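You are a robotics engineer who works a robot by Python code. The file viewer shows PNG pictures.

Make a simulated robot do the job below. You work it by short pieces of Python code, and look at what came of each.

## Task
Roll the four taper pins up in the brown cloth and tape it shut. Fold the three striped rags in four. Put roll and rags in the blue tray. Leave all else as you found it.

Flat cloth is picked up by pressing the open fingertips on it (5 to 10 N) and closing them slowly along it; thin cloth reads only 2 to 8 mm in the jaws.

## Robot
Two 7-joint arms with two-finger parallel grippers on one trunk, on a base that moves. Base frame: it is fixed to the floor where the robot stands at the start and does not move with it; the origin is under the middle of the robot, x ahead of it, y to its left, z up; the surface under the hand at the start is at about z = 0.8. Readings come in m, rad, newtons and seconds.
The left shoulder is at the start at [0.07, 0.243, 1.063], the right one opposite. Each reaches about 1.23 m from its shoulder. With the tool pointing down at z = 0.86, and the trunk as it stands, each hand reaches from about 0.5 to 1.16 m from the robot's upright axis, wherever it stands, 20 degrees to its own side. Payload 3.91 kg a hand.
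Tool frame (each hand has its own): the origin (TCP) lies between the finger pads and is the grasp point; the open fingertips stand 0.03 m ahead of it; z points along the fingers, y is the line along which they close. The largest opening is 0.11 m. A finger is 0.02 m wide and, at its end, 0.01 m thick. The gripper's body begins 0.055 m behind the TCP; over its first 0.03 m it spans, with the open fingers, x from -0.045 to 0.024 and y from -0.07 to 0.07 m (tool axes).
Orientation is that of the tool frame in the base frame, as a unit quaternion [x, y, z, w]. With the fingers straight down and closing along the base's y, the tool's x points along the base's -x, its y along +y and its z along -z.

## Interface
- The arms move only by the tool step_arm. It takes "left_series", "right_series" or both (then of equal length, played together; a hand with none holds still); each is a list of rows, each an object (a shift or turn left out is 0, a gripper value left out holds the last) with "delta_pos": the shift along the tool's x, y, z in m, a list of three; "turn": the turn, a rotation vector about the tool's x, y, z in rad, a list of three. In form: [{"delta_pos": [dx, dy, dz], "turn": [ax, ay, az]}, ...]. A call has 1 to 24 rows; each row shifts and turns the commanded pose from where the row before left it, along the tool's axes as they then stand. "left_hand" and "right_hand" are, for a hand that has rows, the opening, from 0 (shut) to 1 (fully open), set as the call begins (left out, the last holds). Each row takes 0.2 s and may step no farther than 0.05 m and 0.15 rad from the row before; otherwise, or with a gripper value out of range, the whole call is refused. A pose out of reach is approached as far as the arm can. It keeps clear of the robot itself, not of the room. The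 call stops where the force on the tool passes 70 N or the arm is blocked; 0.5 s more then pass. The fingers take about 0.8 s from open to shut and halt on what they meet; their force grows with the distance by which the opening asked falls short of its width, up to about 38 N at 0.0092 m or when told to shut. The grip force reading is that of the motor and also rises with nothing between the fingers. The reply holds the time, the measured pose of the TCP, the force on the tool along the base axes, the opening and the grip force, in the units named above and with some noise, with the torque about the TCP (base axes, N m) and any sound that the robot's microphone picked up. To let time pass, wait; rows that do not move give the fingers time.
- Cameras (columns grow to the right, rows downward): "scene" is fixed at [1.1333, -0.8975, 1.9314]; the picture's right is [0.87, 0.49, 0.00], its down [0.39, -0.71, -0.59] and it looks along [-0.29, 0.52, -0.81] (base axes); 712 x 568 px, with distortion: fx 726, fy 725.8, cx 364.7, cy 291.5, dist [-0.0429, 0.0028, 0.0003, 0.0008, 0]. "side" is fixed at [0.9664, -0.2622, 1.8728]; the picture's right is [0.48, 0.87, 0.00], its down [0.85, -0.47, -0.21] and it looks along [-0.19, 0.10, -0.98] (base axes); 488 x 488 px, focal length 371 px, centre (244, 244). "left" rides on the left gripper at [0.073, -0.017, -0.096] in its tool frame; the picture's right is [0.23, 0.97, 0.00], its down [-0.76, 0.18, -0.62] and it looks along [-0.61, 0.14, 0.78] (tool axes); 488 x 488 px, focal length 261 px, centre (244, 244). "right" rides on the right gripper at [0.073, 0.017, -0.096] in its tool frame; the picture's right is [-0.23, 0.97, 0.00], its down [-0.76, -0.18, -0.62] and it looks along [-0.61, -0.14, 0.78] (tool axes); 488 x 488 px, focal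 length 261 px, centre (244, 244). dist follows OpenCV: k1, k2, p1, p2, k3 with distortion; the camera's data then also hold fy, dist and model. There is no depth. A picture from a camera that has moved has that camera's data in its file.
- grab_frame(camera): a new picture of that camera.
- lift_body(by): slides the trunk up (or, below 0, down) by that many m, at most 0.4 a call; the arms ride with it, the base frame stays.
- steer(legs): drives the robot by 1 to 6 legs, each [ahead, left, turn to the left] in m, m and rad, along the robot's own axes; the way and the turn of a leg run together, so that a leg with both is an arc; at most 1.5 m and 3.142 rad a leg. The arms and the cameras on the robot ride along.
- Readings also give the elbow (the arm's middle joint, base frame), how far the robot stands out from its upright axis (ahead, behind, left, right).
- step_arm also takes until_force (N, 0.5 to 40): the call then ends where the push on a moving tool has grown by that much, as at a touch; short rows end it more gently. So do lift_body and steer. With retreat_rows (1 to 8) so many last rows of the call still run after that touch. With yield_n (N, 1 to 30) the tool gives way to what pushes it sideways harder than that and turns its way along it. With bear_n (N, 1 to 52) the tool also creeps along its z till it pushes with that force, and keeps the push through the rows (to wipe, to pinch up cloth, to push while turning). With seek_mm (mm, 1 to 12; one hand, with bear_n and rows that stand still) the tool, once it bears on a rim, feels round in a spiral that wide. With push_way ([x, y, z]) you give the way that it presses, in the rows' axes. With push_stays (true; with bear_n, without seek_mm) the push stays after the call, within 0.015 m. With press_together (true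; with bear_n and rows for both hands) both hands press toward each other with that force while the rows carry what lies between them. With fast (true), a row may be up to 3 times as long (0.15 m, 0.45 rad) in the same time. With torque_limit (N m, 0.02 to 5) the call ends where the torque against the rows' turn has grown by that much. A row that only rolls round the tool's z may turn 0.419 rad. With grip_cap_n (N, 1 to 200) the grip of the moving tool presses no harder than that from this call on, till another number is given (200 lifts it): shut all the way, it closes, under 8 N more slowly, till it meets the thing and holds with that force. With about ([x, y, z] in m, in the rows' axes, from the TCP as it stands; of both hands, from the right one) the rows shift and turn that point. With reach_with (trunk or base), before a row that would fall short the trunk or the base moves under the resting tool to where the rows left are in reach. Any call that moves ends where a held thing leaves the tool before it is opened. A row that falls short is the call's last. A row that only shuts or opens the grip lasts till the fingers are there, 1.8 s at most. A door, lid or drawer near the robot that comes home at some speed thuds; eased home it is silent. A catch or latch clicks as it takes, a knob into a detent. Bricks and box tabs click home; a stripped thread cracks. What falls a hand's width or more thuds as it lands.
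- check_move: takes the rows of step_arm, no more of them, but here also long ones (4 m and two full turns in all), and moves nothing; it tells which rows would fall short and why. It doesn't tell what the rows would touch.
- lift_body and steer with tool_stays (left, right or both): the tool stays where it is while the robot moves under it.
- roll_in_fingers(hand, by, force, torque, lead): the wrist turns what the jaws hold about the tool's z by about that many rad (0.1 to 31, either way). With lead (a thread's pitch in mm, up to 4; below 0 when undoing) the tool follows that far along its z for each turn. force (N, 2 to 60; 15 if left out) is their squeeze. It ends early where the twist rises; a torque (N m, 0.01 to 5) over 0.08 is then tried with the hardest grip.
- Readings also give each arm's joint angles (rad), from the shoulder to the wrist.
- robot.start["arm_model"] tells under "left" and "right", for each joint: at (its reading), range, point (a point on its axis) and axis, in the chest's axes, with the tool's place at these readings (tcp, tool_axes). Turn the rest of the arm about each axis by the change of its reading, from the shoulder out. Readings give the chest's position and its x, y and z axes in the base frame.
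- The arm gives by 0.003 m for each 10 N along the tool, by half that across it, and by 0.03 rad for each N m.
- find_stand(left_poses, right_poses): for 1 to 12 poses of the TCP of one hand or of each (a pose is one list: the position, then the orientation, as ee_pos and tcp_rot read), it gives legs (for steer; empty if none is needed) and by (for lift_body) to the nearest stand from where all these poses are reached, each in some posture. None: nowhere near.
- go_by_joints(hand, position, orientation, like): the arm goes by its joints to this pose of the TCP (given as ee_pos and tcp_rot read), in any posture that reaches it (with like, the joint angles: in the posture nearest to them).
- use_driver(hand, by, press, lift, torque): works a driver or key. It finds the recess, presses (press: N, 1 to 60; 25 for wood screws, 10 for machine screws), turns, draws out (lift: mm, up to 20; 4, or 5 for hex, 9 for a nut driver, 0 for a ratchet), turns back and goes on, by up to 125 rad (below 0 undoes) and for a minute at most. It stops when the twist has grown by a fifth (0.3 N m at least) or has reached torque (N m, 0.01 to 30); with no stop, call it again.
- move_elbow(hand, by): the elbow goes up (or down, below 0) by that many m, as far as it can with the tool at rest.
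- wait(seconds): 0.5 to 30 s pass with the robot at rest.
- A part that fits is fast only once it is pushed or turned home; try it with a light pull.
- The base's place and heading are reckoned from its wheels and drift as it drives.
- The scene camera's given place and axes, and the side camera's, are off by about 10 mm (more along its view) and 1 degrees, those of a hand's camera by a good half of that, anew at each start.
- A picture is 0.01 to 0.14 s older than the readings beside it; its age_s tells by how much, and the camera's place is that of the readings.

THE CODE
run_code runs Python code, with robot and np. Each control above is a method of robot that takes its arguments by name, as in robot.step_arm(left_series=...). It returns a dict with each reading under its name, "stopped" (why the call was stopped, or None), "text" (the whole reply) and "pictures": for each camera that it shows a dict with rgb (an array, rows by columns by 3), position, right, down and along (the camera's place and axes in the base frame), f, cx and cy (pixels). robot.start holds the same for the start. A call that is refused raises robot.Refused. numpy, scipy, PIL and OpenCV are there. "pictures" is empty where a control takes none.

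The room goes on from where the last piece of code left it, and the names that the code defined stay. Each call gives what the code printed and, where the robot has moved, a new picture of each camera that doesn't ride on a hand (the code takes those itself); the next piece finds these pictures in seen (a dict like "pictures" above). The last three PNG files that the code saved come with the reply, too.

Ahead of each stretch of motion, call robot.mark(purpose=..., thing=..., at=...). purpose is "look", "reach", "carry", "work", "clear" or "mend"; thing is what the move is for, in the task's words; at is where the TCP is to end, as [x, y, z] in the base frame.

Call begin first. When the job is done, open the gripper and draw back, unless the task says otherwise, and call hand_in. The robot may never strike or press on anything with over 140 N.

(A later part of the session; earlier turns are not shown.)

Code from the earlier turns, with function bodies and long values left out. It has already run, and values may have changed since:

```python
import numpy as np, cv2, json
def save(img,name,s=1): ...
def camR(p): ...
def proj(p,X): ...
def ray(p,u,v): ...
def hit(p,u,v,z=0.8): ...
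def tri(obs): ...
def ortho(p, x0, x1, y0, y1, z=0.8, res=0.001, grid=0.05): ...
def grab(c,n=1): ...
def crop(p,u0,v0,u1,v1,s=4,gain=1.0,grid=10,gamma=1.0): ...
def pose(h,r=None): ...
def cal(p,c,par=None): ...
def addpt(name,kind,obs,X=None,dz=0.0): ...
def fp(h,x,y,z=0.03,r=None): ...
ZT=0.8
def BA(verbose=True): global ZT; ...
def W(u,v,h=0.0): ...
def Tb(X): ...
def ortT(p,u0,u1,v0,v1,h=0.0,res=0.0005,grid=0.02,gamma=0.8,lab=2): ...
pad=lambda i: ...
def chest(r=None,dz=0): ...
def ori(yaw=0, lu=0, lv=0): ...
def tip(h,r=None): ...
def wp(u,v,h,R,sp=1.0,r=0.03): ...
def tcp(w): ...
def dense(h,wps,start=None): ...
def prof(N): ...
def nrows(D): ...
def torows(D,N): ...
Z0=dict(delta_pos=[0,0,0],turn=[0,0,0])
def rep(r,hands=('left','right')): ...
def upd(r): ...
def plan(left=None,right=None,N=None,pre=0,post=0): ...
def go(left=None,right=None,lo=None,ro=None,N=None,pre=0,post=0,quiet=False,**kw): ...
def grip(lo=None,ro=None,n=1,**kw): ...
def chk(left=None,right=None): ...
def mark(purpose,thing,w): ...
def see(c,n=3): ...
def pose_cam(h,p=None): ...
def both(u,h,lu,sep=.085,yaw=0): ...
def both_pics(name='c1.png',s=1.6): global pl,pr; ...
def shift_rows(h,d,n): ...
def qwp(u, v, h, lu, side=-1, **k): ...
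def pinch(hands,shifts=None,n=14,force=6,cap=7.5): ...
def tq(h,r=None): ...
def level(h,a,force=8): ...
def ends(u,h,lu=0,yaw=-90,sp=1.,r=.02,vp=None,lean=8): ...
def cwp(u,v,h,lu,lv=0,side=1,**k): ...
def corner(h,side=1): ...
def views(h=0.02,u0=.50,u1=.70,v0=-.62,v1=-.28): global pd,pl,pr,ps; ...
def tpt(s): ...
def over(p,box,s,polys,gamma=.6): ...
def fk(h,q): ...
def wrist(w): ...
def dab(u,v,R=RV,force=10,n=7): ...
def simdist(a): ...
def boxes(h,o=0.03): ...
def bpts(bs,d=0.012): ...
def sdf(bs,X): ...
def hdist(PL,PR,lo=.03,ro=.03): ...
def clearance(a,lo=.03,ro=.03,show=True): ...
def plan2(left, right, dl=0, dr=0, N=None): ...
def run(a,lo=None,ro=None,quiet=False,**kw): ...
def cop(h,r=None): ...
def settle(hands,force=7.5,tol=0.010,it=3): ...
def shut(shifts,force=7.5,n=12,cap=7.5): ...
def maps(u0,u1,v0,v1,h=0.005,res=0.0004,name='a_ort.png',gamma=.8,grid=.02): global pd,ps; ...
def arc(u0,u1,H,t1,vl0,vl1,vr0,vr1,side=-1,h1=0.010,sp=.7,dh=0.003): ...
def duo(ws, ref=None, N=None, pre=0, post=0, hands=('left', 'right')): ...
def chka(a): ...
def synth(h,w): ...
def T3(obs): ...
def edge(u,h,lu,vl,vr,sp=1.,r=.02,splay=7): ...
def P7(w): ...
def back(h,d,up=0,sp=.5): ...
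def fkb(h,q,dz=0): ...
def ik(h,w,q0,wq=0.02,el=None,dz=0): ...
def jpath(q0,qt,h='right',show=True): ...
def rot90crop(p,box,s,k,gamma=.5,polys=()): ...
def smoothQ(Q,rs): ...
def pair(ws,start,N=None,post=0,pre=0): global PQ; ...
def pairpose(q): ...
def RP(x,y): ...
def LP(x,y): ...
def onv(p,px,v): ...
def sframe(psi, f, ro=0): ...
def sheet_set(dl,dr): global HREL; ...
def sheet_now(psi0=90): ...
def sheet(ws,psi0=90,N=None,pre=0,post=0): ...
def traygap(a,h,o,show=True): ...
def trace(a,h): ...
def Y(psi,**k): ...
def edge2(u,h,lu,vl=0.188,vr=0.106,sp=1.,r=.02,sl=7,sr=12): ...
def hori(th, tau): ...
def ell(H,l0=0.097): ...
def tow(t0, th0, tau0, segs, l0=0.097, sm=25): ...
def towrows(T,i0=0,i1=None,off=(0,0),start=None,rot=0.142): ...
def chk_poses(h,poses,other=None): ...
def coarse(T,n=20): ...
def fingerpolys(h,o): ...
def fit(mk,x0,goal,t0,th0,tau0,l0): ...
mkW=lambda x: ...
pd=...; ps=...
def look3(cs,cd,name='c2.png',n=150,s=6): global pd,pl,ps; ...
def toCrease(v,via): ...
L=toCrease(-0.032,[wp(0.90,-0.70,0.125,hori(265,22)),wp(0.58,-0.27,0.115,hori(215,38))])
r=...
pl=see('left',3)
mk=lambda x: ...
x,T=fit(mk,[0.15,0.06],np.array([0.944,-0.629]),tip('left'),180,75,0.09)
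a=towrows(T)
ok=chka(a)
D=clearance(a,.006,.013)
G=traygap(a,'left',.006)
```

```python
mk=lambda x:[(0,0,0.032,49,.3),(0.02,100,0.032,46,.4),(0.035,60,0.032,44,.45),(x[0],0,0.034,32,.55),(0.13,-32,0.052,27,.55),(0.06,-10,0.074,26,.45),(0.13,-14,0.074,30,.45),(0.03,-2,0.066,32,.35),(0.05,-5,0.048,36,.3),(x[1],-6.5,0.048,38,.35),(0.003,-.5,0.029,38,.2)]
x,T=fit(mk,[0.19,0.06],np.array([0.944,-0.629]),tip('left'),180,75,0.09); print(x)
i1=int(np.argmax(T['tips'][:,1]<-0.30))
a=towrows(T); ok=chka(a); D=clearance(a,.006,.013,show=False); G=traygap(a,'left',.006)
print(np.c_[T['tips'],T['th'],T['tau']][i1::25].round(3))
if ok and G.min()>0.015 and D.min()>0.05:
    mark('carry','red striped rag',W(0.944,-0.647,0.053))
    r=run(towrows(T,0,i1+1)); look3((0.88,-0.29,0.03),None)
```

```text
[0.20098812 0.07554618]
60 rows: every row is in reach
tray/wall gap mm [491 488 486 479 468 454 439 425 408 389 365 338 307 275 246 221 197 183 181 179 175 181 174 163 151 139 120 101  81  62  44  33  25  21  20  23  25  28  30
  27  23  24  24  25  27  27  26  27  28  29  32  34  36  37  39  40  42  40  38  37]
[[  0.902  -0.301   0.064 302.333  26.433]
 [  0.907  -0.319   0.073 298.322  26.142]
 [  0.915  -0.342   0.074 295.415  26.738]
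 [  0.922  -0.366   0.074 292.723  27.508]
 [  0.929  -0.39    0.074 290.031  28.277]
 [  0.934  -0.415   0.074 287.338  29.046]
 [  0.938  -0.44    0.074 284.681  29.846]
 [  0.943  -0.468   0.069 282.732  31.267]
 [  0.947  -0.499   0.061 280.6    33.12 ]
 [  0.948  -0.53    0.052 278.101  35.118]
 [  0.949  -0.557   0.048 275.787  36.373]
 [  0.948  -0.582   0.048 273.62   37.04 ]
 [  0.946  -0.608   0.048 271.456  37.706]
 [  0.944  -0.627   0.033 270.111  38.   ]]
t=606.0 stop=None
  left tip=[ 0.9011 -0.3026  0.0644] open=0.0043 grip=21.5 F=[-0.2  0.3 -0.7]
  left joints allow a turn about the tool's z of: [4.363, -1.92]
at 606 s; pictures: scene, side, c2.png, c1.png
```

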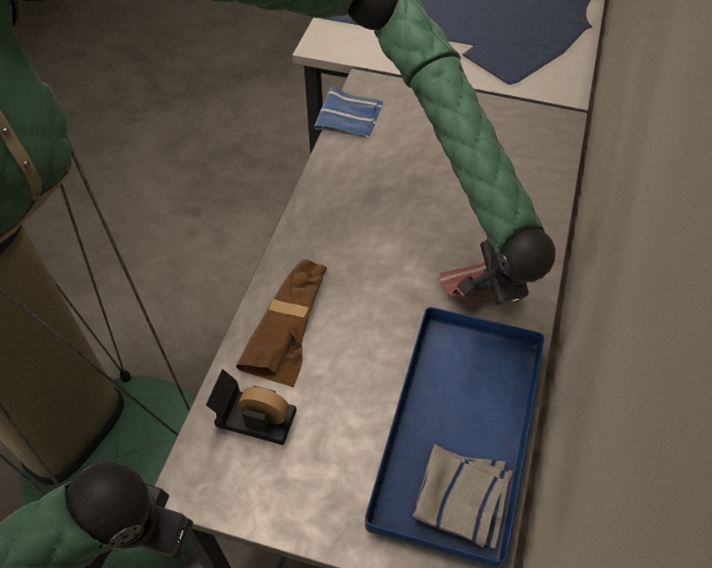

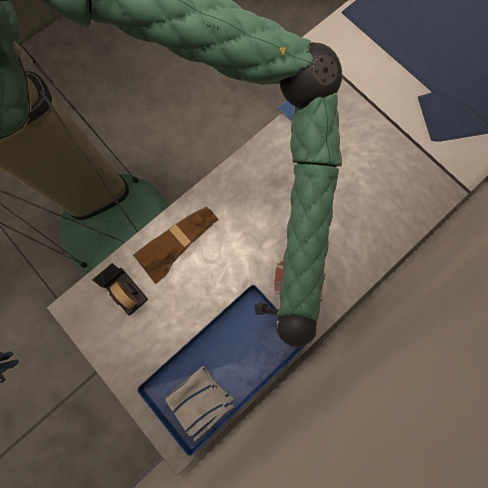

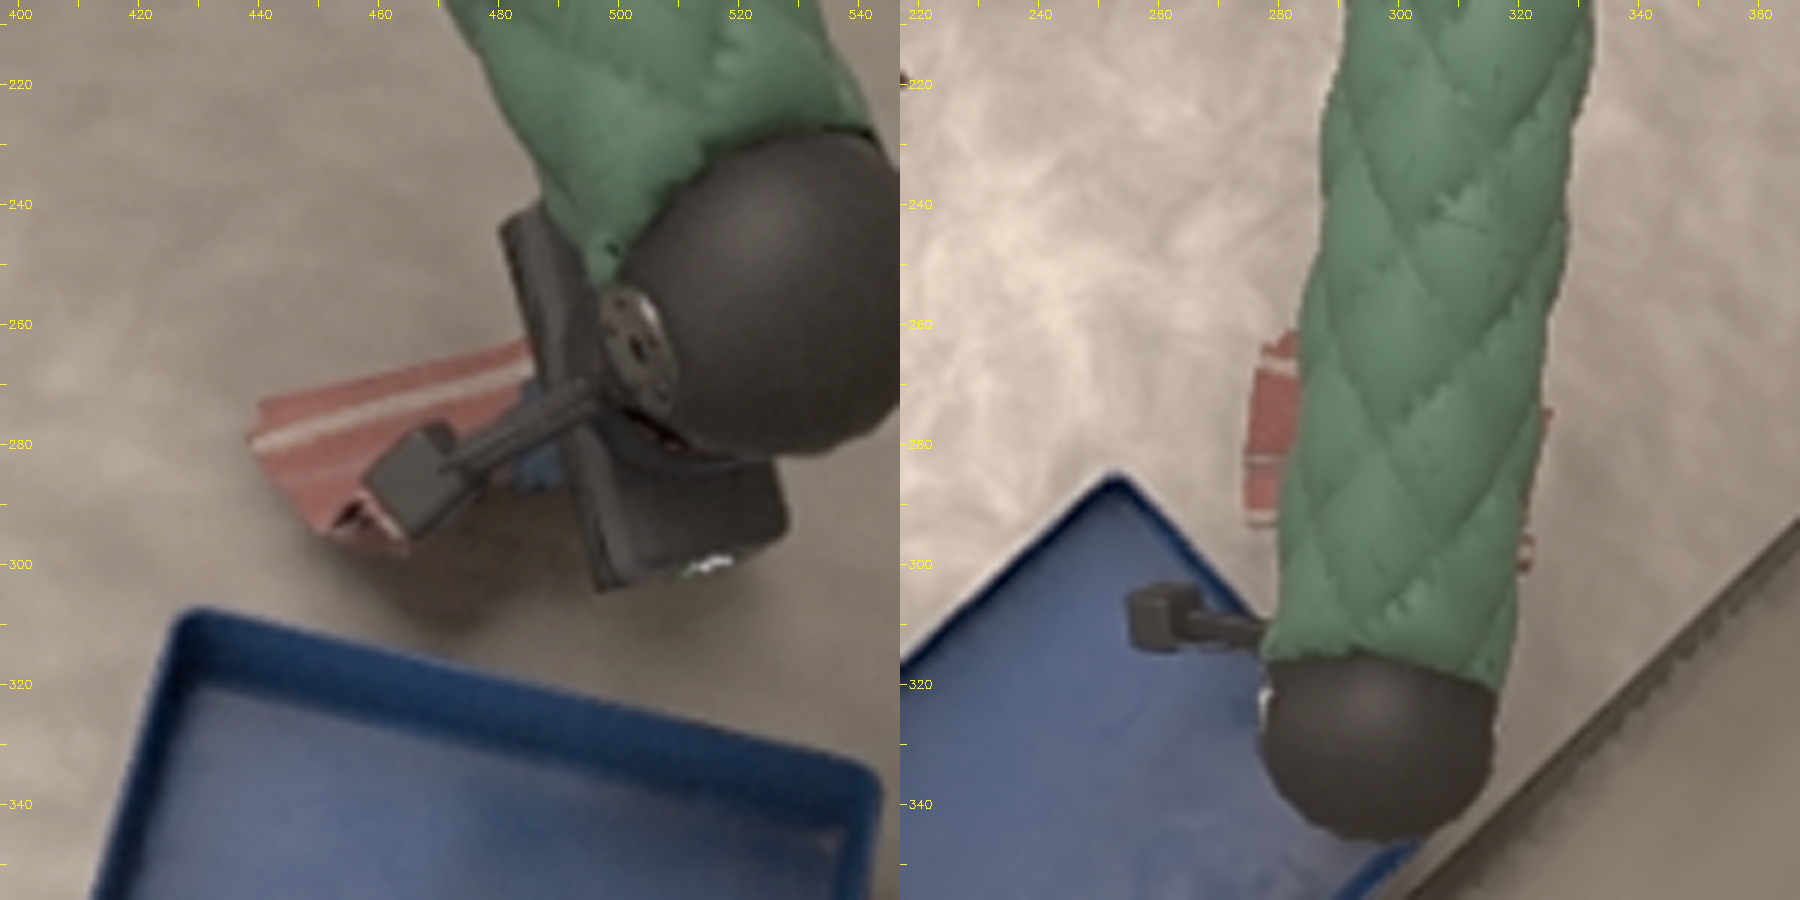

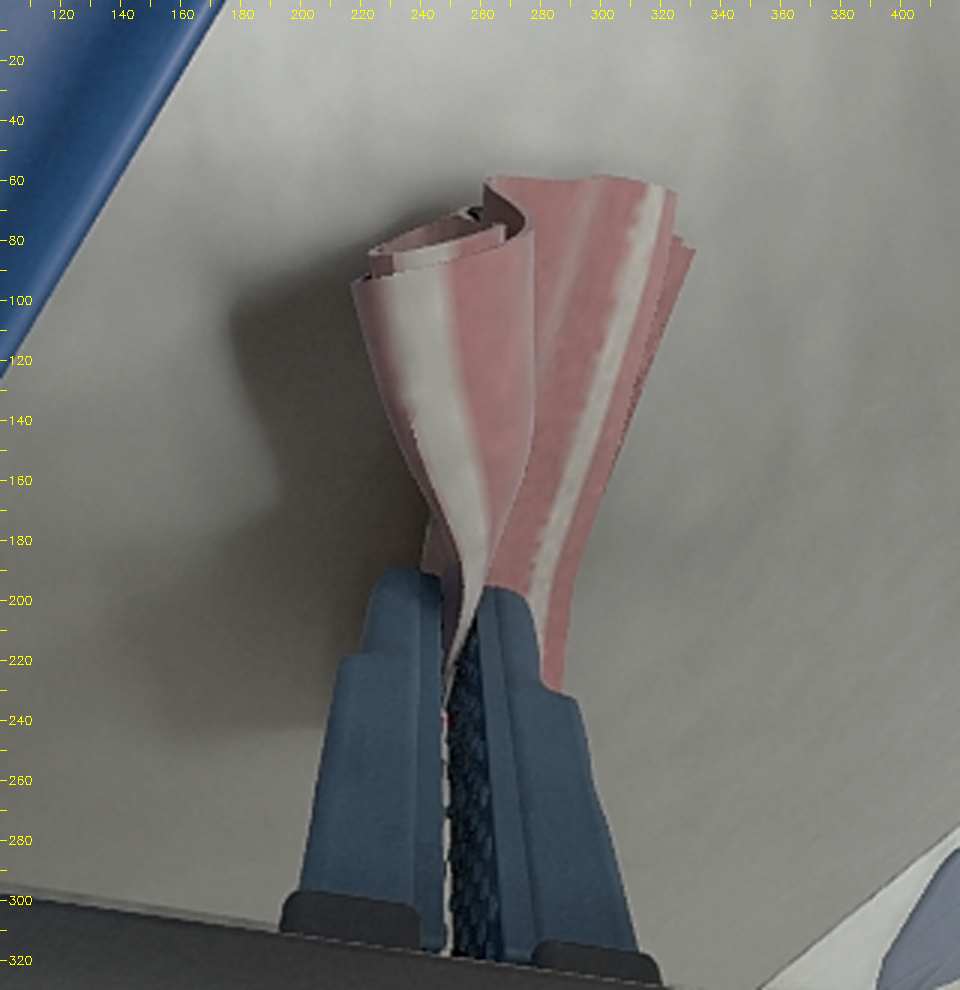

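```python
print('near corner',T3([(ps,464,297),(pd,275,293),(pl,220,93)]))
k=np.arange(len(T['th'])); T['tips'][:,2]+=0.006*np.interp(T['tips'][:,1],[-0.47,-0.42,-0.325,-0.302],[0,1,1,0])*(k>=i1)
i2=int(np.argmax(T['tips'][:,1]<-0.612))
a=towrows(T,i1,i2+1); G=traygap(a,'left',.005)
if G.min()>0.015:
    r=run(a); look3((0.94,-0.58,0.02),None)
```

```text
near corner (array([ 0.8722, -0.3524,  0.0635]), array([0.0014, 0.0007, 0.0018]))
tray/wall gap mm [29 30 27 25 24 24 25 27 27 26 26 27 29 31 33 36 37 38 39 41 42]
t=611.4 stop=None
  left tip=[ 0.9453 -0.6118  0.0474] open=0.0043 grip=22.2 F=[-0.1  0.3  0. ]
  left joints allow a turn about the tool's z of: [4.189, -2.094]
at 611 s; pictures: scene, side, c2.png, c1.png
```

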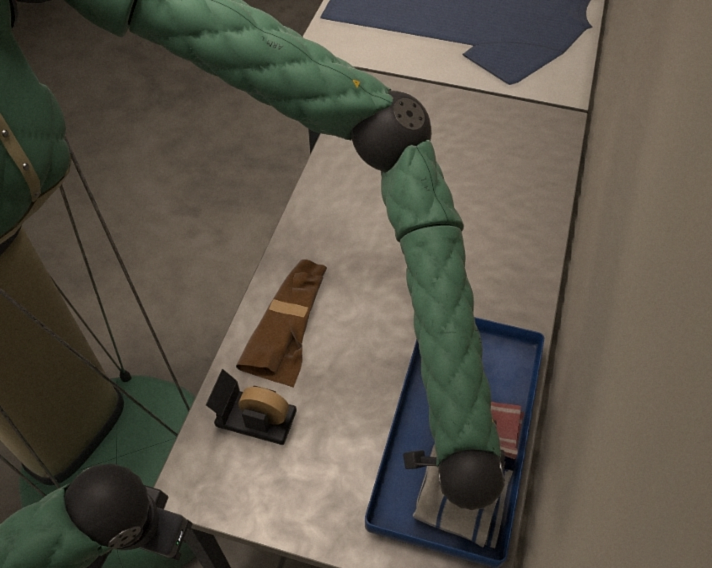

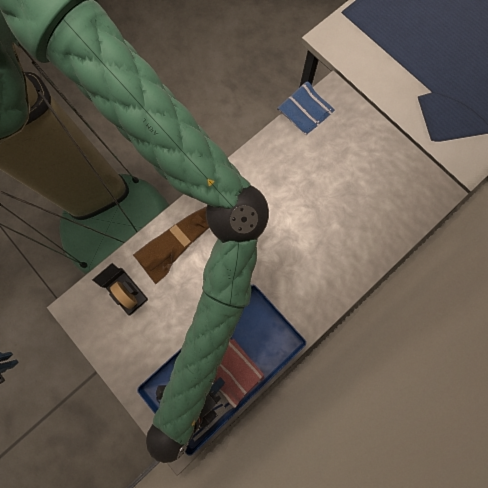

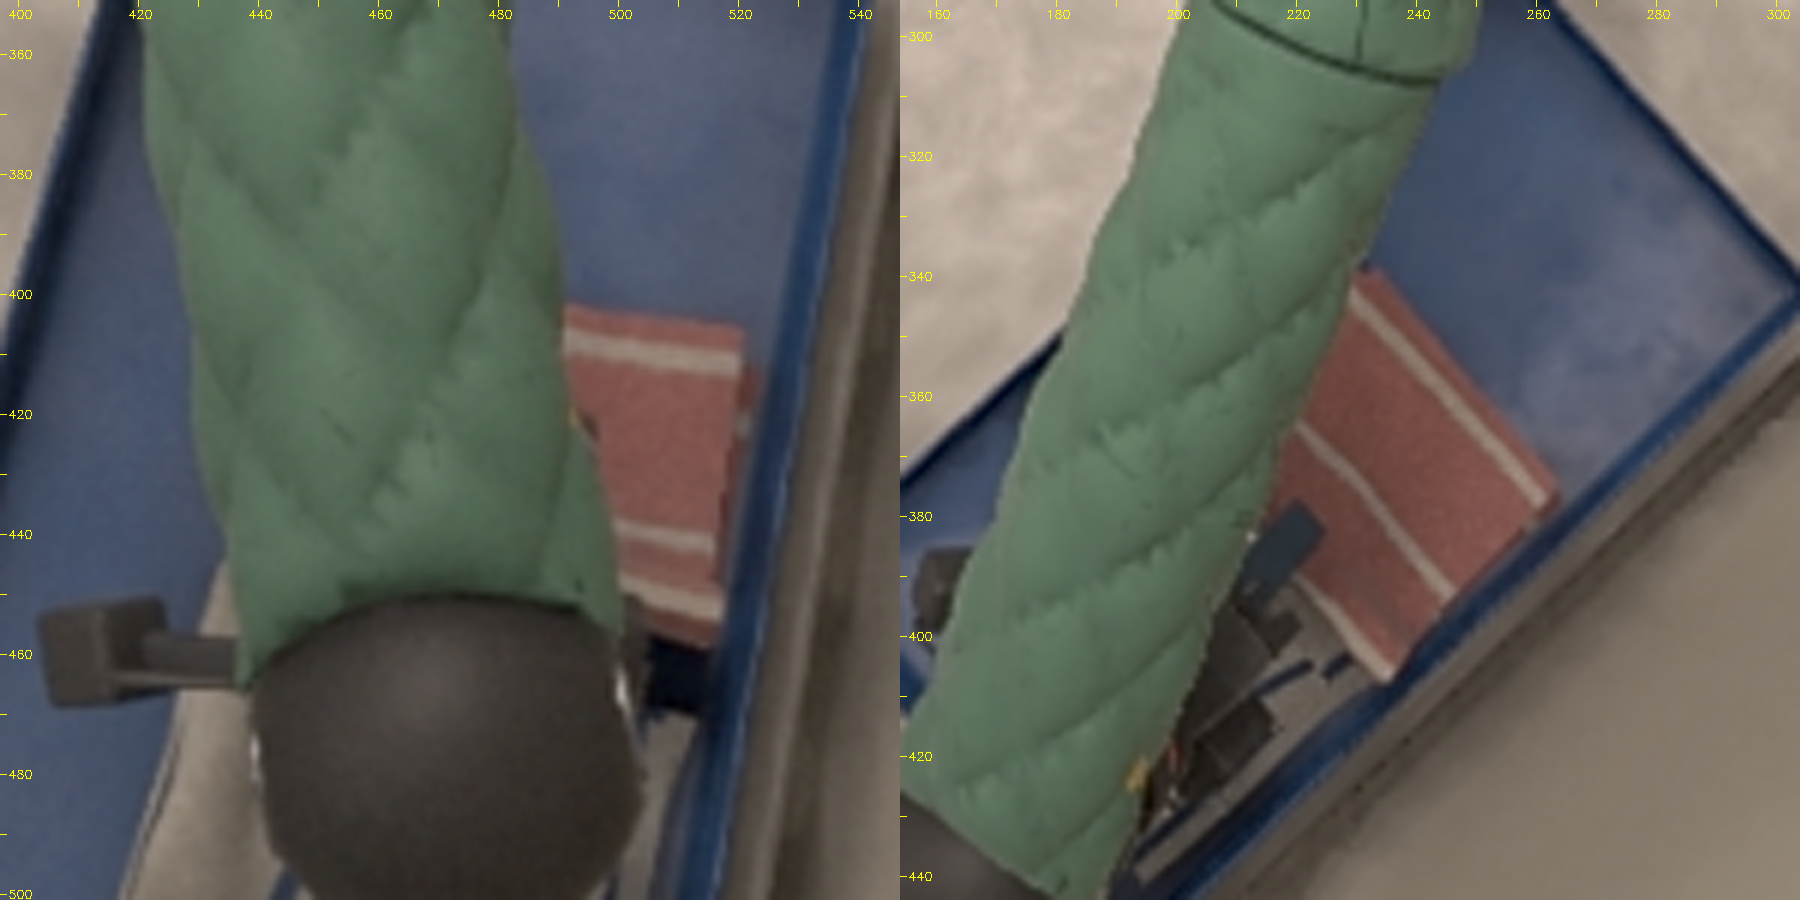

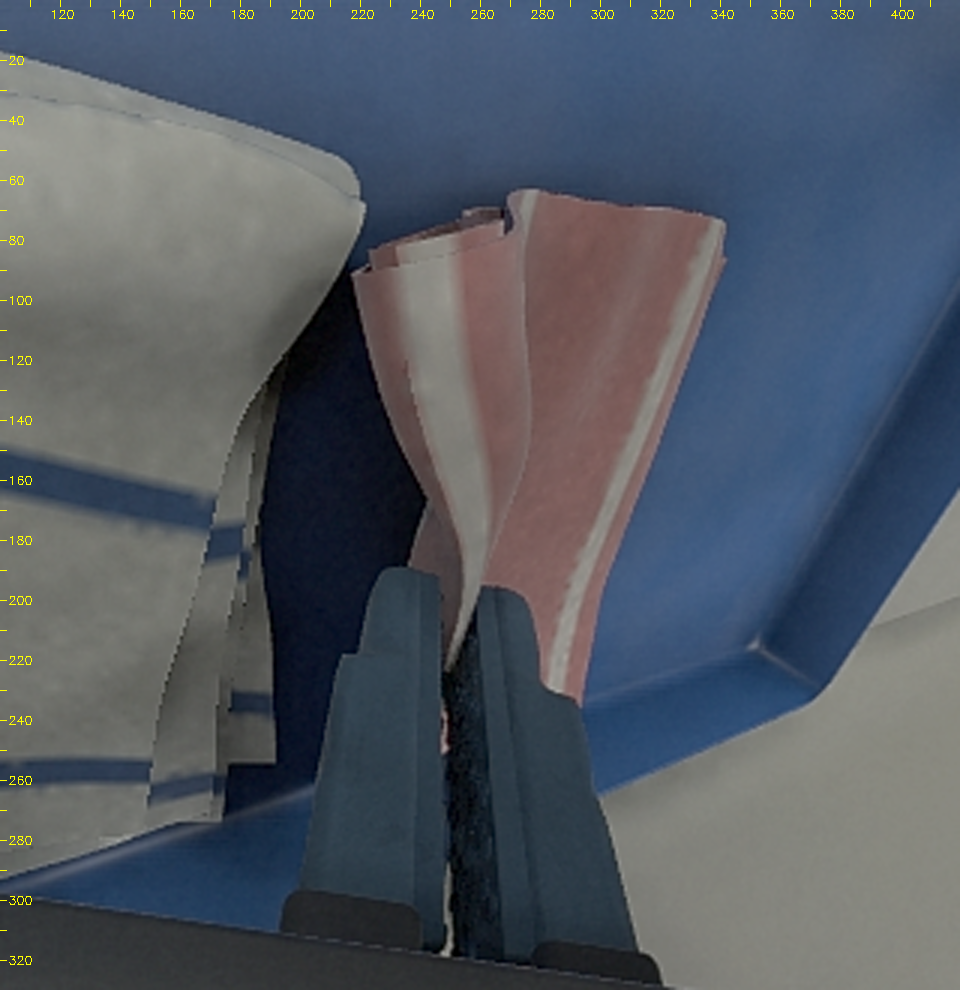

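```python
print('tail',Tb(hit(pd,233,338,ZT+.01)).round(3),Tb(hit(pd,264,376,ZT+.01)).round(3),'far crease corner',T3([(ps,516,456),(pd,236,407)]))
a=plan(left=[wp(0.943,-0.625,0.043,hori(270,38),sp=.25,r=.008),wp(0.942,-0.633,0.029,hori(270,39),sp=.2)])
G=traygap(a,'left',.005)
if G.min()>0.015:
    r=run(a)
    L=toCrease(0.131,[wp(0.91,-0.60,0.125,hori(262,28)),wp(0.58,-0.14,0.115,hori(215,40))]); L[0]=back('left',0.04)
    a=plan(left=L); ok=chka(a); D=clearance(a,.046,.013); G=traygap(a,'left',.016)
    print(trace(a,'left').round(3)[::2])
    if ok and G.min()>0.01 and D.min()>0.03 and not r['stopped']:
        n1=6
        mark('clear','red striped rag',W(0.91,-0.61,0.15))
        r=run({k:[Z0]*3+v[:n1] for k,v in a.items()},lo=0.017)
        if not r['stopped']:
            mark('reach','blue striped rag',W(0.425,0.131,0.017))
            r=run({k:v[n1:] for k,v in a.items()},lo=0.046)
        pl=see('left',3); save(over(pl,(130,0,370,330),3,[([W(0.461,v,.001) for v in np.linspace(-.6,.2,30)],(255,0,0))],gamma=.7),'c1.png')
        maps(0.79,1.05,-0.82,-0.36,h=0.012,res=0.0005)
```

```text
tail [ 0.884 -0.519  0.01 ] [ 1.016 -0.523  0.01 ] far crease corner (array([ 1.0174, -0.6263,  0.0512]), array([0.0016, 0.0016]))
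tray/wall gap mm [42 41 39 38]
t=612.6 stop=None
  left tip=[ 0.9417 -0.6325  0.0296] open=0.0043 grip=22.6 F=[-0.6  0.1 -0.2]
  left joints allow a turn about the tool's z of: [4.189, -2.618]
28 rows: every row is in reach
hand gap mm [ 255  243  234  240  243  250  268  291  308  333  364  400  438  477  518  559  604  648  695  745  797  849  895  937  974 1001 1009 1013] | body low [0.061 0.248] max u [0.989 0.649]
tray/wall gap mm [ 42  45  80  94  93  77  69  67  70  82 100 127 162 201 242 284 326 363 398 433 469 505 542 579 616 637 638 637]
[[ 0.942 -0.64   0.039]
 [ 0.929 -0.635  0.086]
 [ 0.89  -0.573  0.124]
 [ 0.839 -0.501  0.123]
 [ 0.787 -0.429  0.121]
 [ 0.736 -0.357  0.12 ]
 [ 0.685 -0.286  0.118]
 [ 0.633 -0.215  0.117]
 [ 0.582 -0.143  0.114]
 [ 0.538 -0.081  0.1  ]
 [ 0.495 -0.02   0.085]
 [ 0.452  0.041  0.07 ]
 [ 0.409  0.102  0.054]
 [ 0.408  0.129  0.019]]
t=615.3 stop=None
  left tip=[ 0.8652 -0.5367  0.1228] open=0.0173 grip=0.1 F=[-0.2  0.   0. ]
  left joints allow a turn about the tool's z of: [4.363, -2.269]
t=620.6 stop=None
  left tip=[0.4147 0.1327 0.01  ] open=0.0462 grip=0.1 F=[-0.8  0.7 -0.3]
  left joints allow a turn about the tool's z of: [4.538, -1.396]
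at 621 s; pictures: scene, side, c1.png, a_ort.png
```

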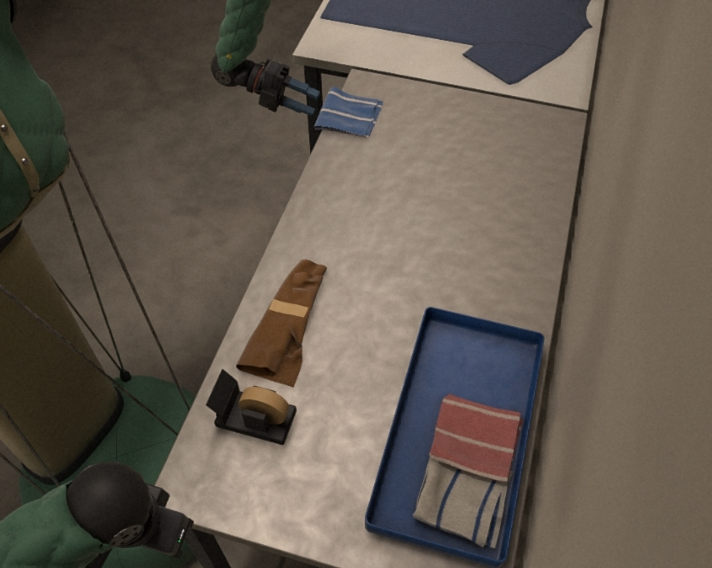

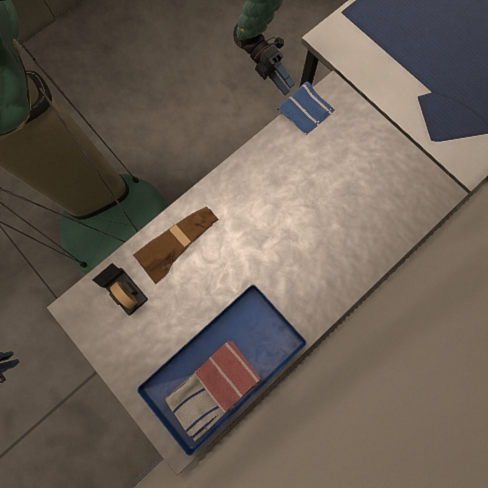

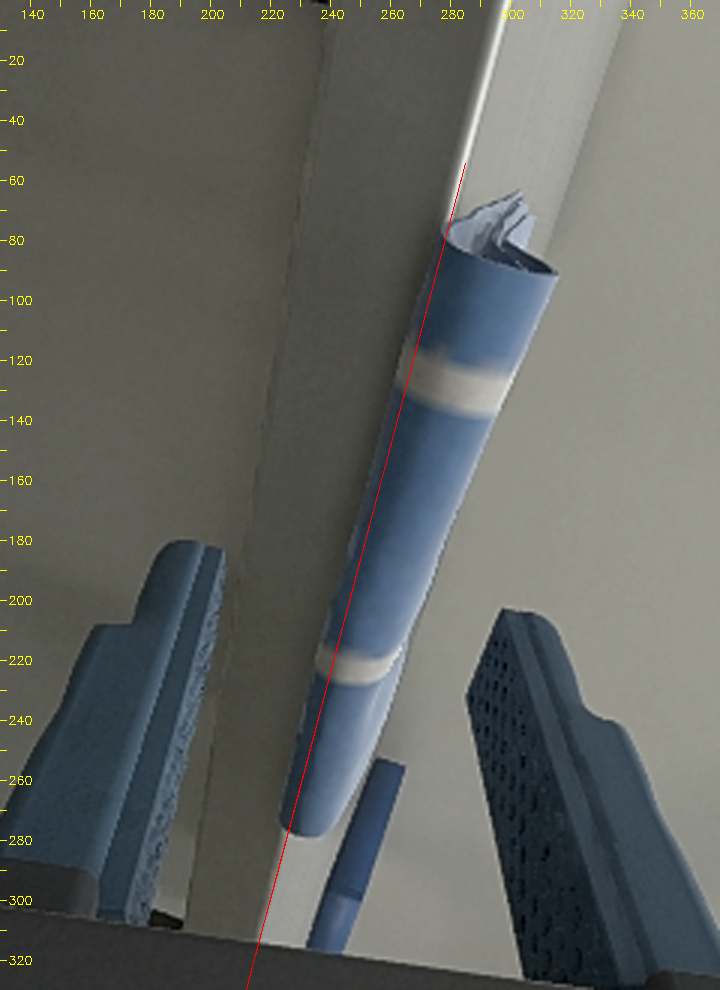

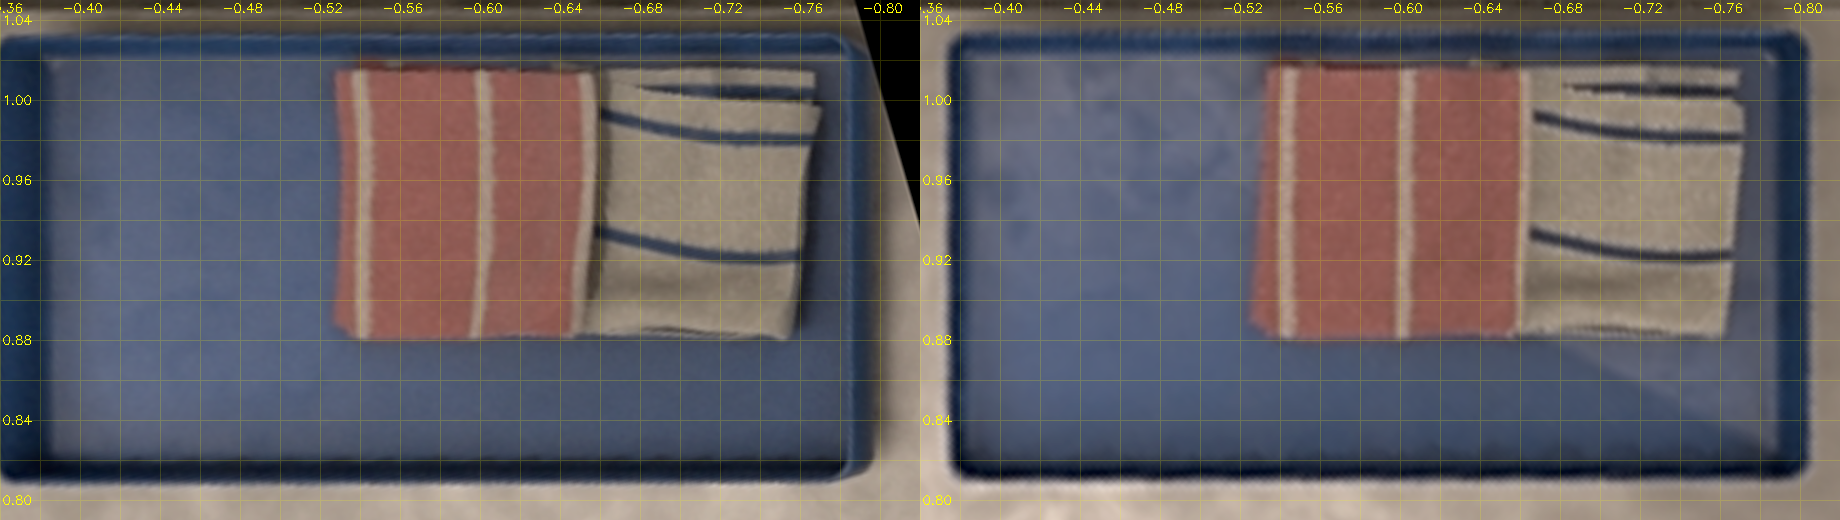

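```python
a=plan(left=[wp(0.4535,0.131,0.0085,ori(-90,-75,0),sp=.3)])
r=run(a,lo=0.036)
if not r['stopped']:
    r=grip(lo=0,n=2)
pl=see('left',3); save(crop(pl,130,0,370,330,s=3,gamma=.7),'c1.png')
mk=lambda x:[(0,0,0.032,49,.3),(0.02,100,0.032,46,.4),(0.035,54,0.032,44,.45),(x[0],0,0.034,32,.55),(0.17,-32,0.04,28,.55),(x[1],-10,0.05,27,.55),(0.055,-6,0.078,27,.45),(0.105,-9,0.076,31,.4),(0.025,-2,0.066,33,.35),(0.035,-3,0.05,37,.3),(0.015,-1.5,0.046,38,.25),(0.003,-.5,0.028,39,.2)]
x,T=fit(mk,[0.2,0.08],np.array([0.945,-0.518]),tip('left'),180,75,0.09); print(x)
print(np.c_[np.arange(len(T['th'])),T['tips'],T['th'],T['tau'],T['P']][::40].round(3))
a=towrows(T); ok=chka(a); D=clearance(a,.006,.013,show=False); G=traygap(a,'left',.009)
```

```text
t=622.1 stop=None
  left tip=[0.4529 0.1304 0.009 ] open=0.0362 grip=0.1 F=[-1.1  0.9 -0.2]
  left joints allow a turn about the tool's z of: [4.538, -1.396]
t=624.1 stop=None
  left tip=[0.4528 0.13   0.0088] open=0.0113 grip=23.9 F=[-1.2  1.   0. ]
  left joints allow a turn about the tool's z of: [4.538, -1.396]
[0.19995038 0.09891777]
[[   0.       0.453    0.13     0.009  180.      75.       0.543    0.13 ]
 [  40.       0.456    0.128    0.029  181.084   51.87     0.543    0.13 ]
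 [  80.       0.459    0.097    0.032  202.289   48.331    0.538    0.129]
 [ 120.       0.475    0.064    0.032  226.386   47.608    0.535    0.126]
 [ 160.       0.503    0.041    0.032  250.482   46.886    0.532    0.122]
 [ 200.       0.538    0.032    0.032  274.578   46.162    0.531    0.118]
 [ 240.       0.577    0.03     0.032  298.6     45.311    0.536    0.105]
 [ 280.       0.614    0.041    0.032  322.6     44.422    0.546    0.094]
 [ 320.       0.648    0.043    0.032  334.      42.734    0.571    0.08 ]
 [ 360.       0.684    0.025    0.033  334.      40.322    0.607    0.063]
 [ 400.       0.72     0.008    0.033  334.      37.91     0.643    0.045]
 [ 440.       0.756   -0.01     0.033  334.      35.497    0.679    0.028]
 [ 480.       0.792   -0.028    0.034  334.      33.085    0.715    0.01 ]
 [ 520.       0.825   -0.051    0.035  329.859   31.482    0.751   -0.008]
 [ 560.       0.851   -0.082    0.036  322.329   30.541    0.784   -0.031]
 [ 600.       0.873   -0.117    0.038  314.8     29.6      0.814   -0.057]
 [ 640.       0.891   -0.154    0.039  307.271   28.659    0.84    -0.087]
 [ 680.       0.905   -0.192    0.041  300.776   27.878    0.863   -0.121]
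 [ 720.       0.918   -0.228    0.045  296.694   27.469    0.882   -0.156]
 [ 760.       0.929   -0.265    0.05   292.606   27.07     0.899   -0.193]
 [ 800.       0.934   -0.294    0.067  288.291   27.       0.913   -0.23 ]
 [ 840.       0.938   -0.325    0.078  284.371   27.724    0.924   -0.269]
 [ 880.       0.944   -0.366    0.077  280.943   29.248    0.933   -0.308]
 [ 920.       0.947   -0.407    0.076  277.519   30.807    0.939   -0.347]
 [ 960.       0.948   -0.458    0.062  274.227   34.037    0.943   -0.387]
 [1000.       0.946   -0.506    0.044  270.786   37.913    0.945   -0.425]]
59 rows: every row is in reach
tray/wall gap mm [597 594 591 588 579 563 548 530 507 479 446 413 378 343 316 296 286 285 280 264 236 213 191 172 153 134 115  97  79  61  48  38  31  26  24  24  25  22  20
  19  20  24  29  30  30  24  25  34  39  41  43  46  48  45  42  40  38  36  35]
at 624 s; pictures: scene, side, c1.png
```

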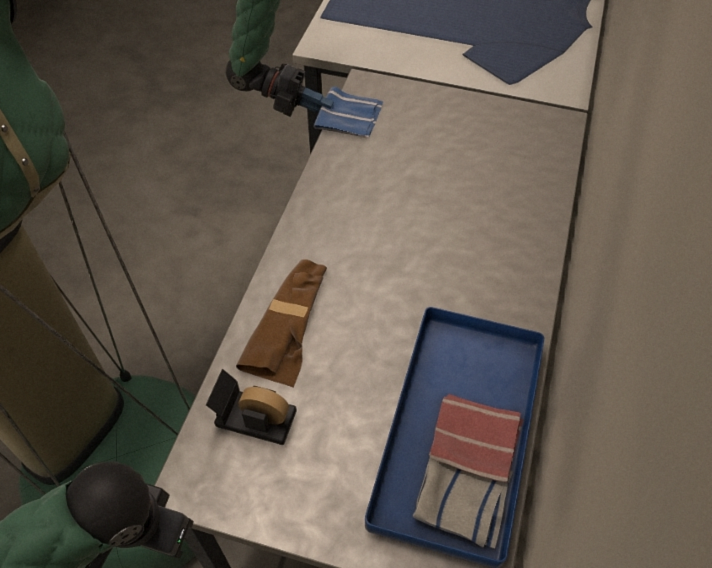

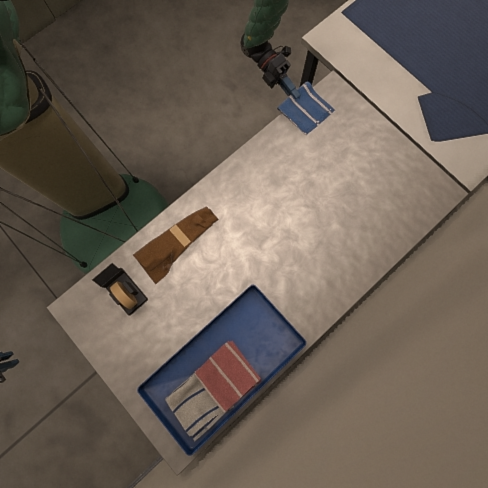

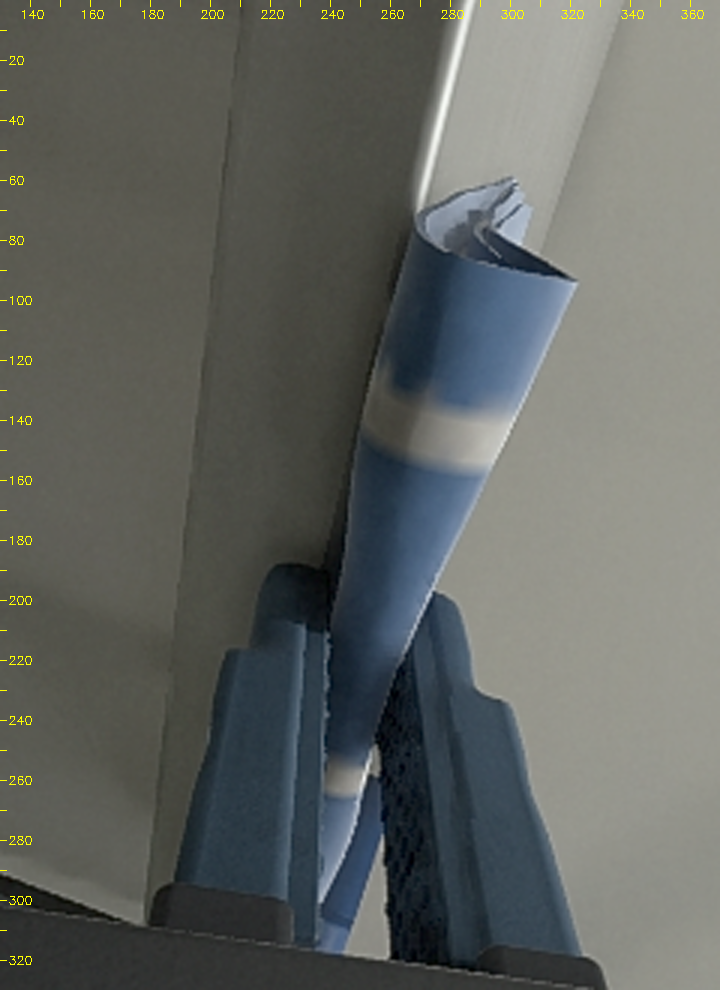

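```python
mk=lambda x:[(0,0,0.030,49,.3),(0.02,100,0.030,46,.4),(0.035,54,0.030,44,.45),(x[0],0,0.030,33,.5),(0.17,-32,0.032,28,.5),(x[1],-10,0.04,27,.5),(0.055,-6,0.062,30,.45),(0.105,-9,0.066,35,.4),(0.025,-2,0.058,37,.35),(0.035,-3,0.044,38,.3),(0.015,-1.5,0.040,38,.25),(0.003,-.5,0.029,39,.2)]
x,T=fit(mk,[0.2,0.08],np.array([0.945,-0.518]),tip('left'),180,75,0.09); print(x)
a=towrows(T); ok=chka(a); D=clearance(a,.011,.013,show=False); G=traygap(a,'left',.011)
i1=int(np.argmax(T['tips'][:,1]<-0.315))
print(np.c_[T['tips'],T['th'],T['tau']][i1::25].round(3))
if ok and G.min()>0.009 and D.min()>0.05:
    mark('carry','blue striped rag',W(0.945,-0.537,0.052))
    r=run(towrows(T,0,i1+1)); look3((0.92,-0.29,0.03),None)
```

```text
[0.19974855 0.09931786]
60 rows: every row is in reach
tray/wall gap mm [597 594 590 588 579 564 549 531 508 480 448 415 379 345 316 296 285 284 279 267 239 216 193 176 159 141 124 107  90  73  57  46  37  30  25  22  21  23  23
  20  18  18  18  19  21  23  19  10  15  25  35  38  41  42  40  38  37  37  36  36]
[[  0.938  -0.315   0.059 286.674  29.667]
 [  0.942  -0.338   0.063 284.371  30.905]
 [  0.945  -0.362   0.064 282.229  32.095]
 [  0.947  -0.386   0.065 280.086  33.286]
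 [  0.948  -0.411   0.066 277.943  34.477]
 [  0.949  -0.439   0.062 275.88   36.118]
 [  0.949  -0.469   0.052 273.8    37.4  ]
 [  0.947  -0.499   0.043 271.581  37.963]]
t=634.5 stop=None
  left tip=[ 0.9389 -0.315   0.0605] open=0.0035 grip=23.6 F=[-0.6  0.4 -0.4]
  left joints allow a turn about the tool's z of: [4.189, -1.92]
at 634 s; pictures: scene, side, c2.png, c1.png
```

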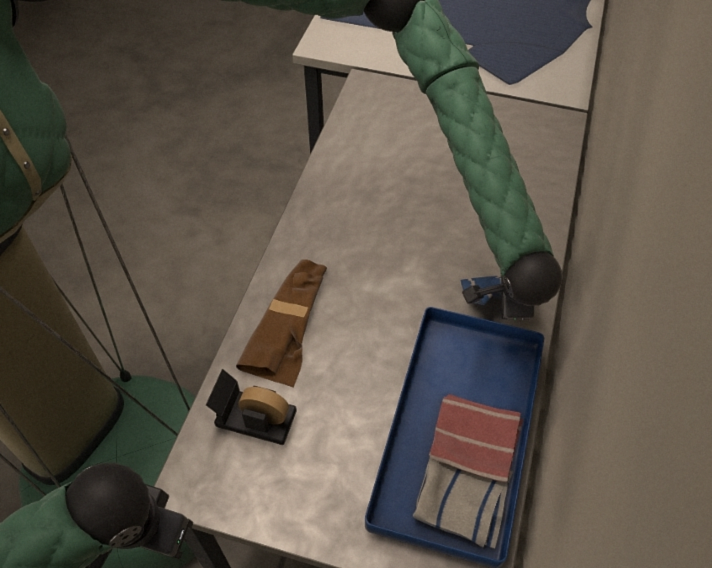

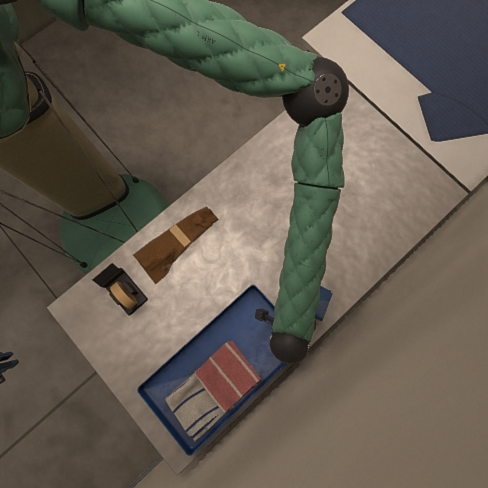

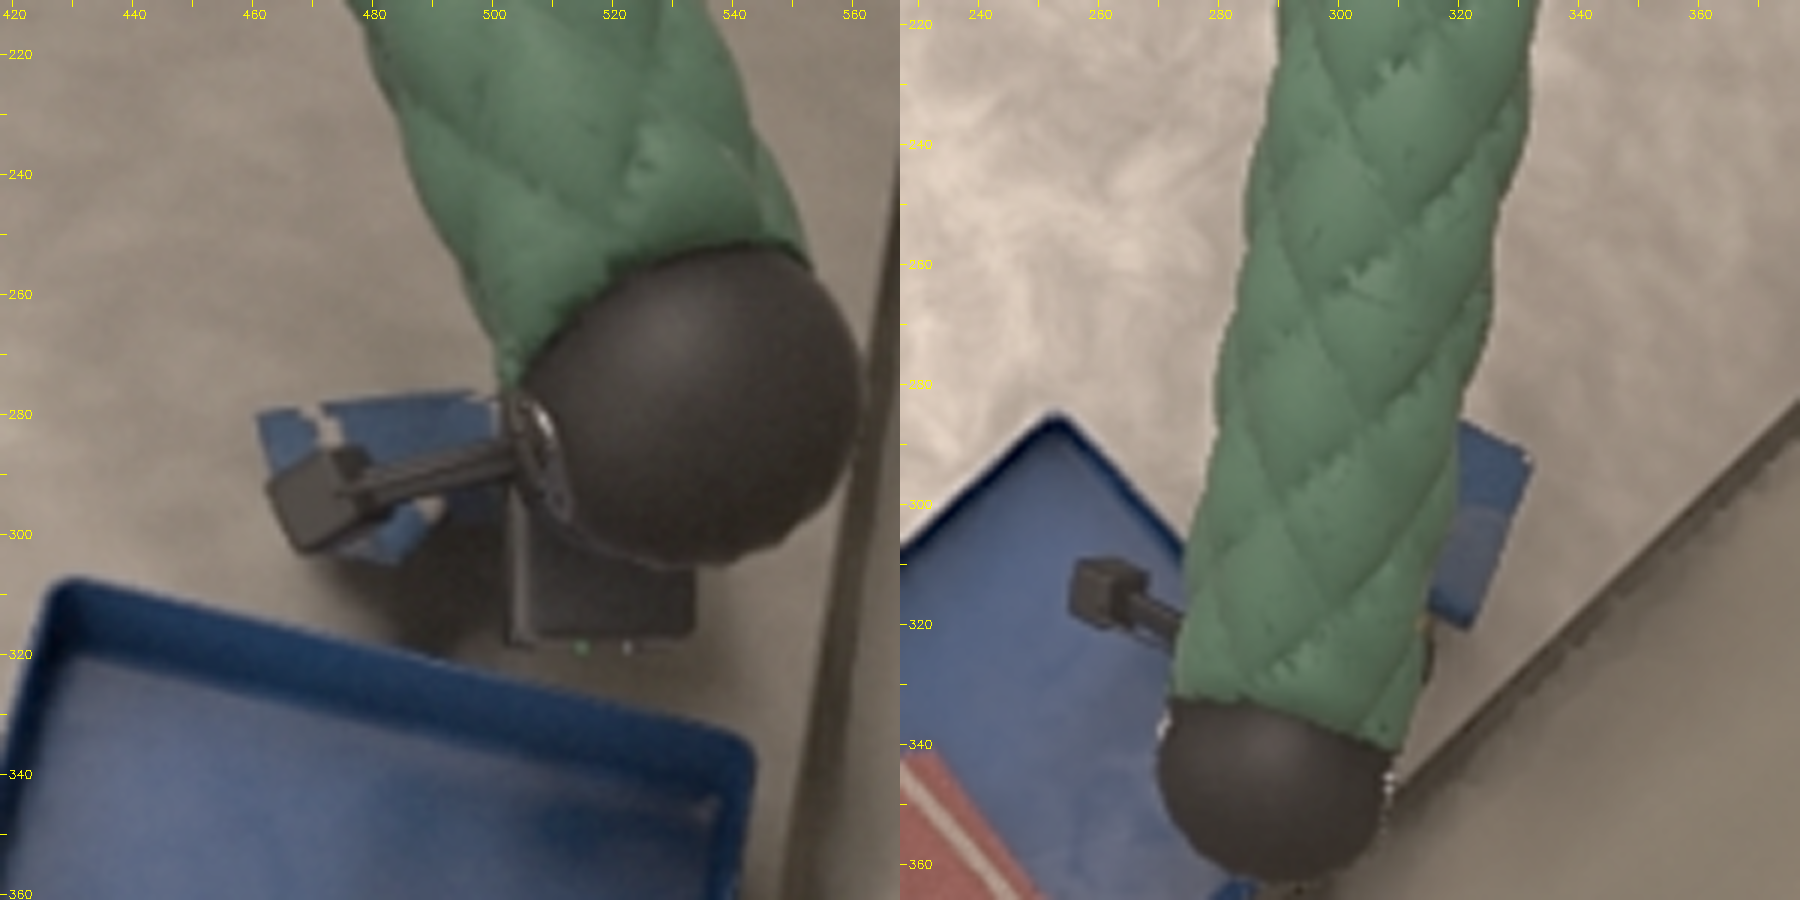

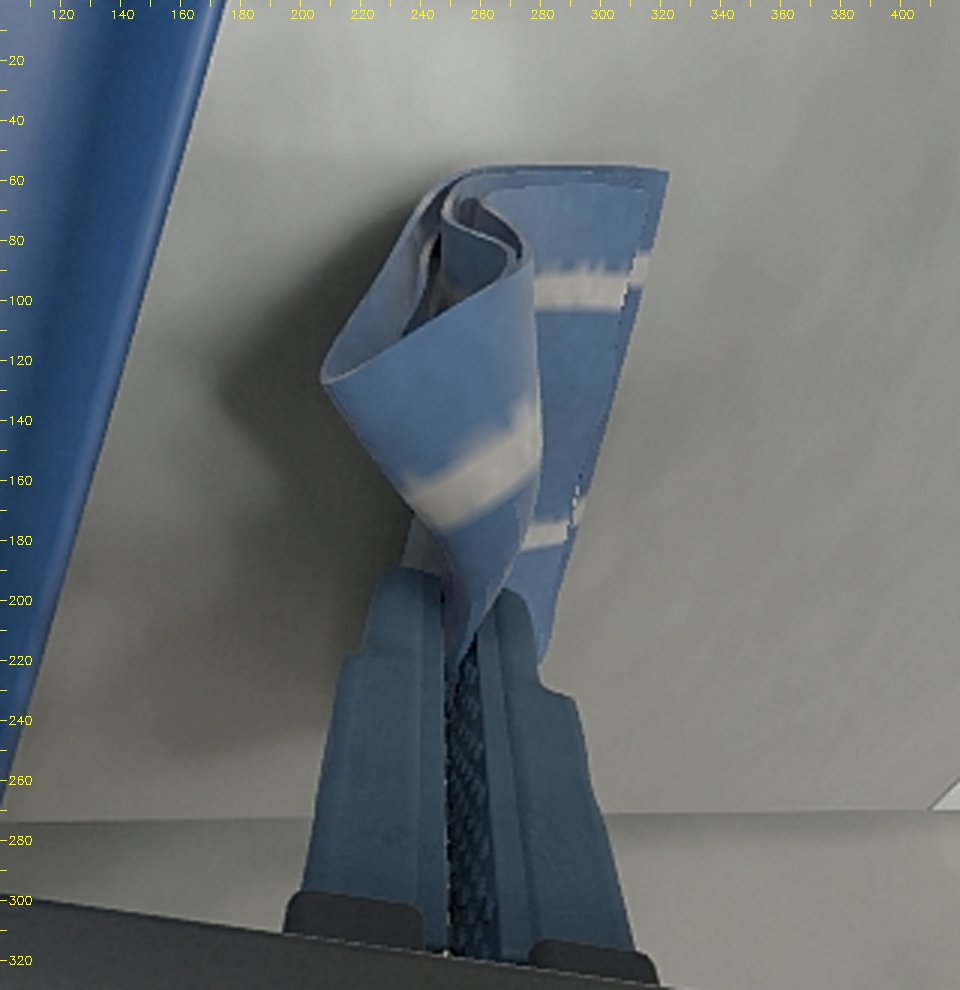

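```python
print('near corner',T3([(ps,484,304),(pl,207,126)]),'tail',Tb(hit(ps,461,280,ZT+.005)).round(3),Tb(hit(pd,332,292,ZT+.008)).round(3))
i2=int(np.argmax(T['tips'][:,1]<-0.503))
a=towrows(T,i1,i2+1); G=traygap(a,'left',.004)
if G.min()>0.009:
    r=run(a); look3((0.94,-0.46,0.02),None)
```

```text
near corner (array([ 0.911 , -0.348 ,  0.0487]), array([0.0001, 0.0001])) tail [ 0.857 -0.273  0.005] [ 0.978 -0.223  0.008]
tray/wall gap mm [22 24 14 12 20 30 37 39 42 42 39 38 37 37]
t=638.3 stop=None
  left tip=[ 0.946  -0.5037  0.0406] open=0.0035 grip=23.8 F=[-0.4  0.2 -0.2]
  left joints allow a turn about the tool's z of: [4.189, -2.793]
at 638 s; pictures: scene, side, c2.png, c1.png
```

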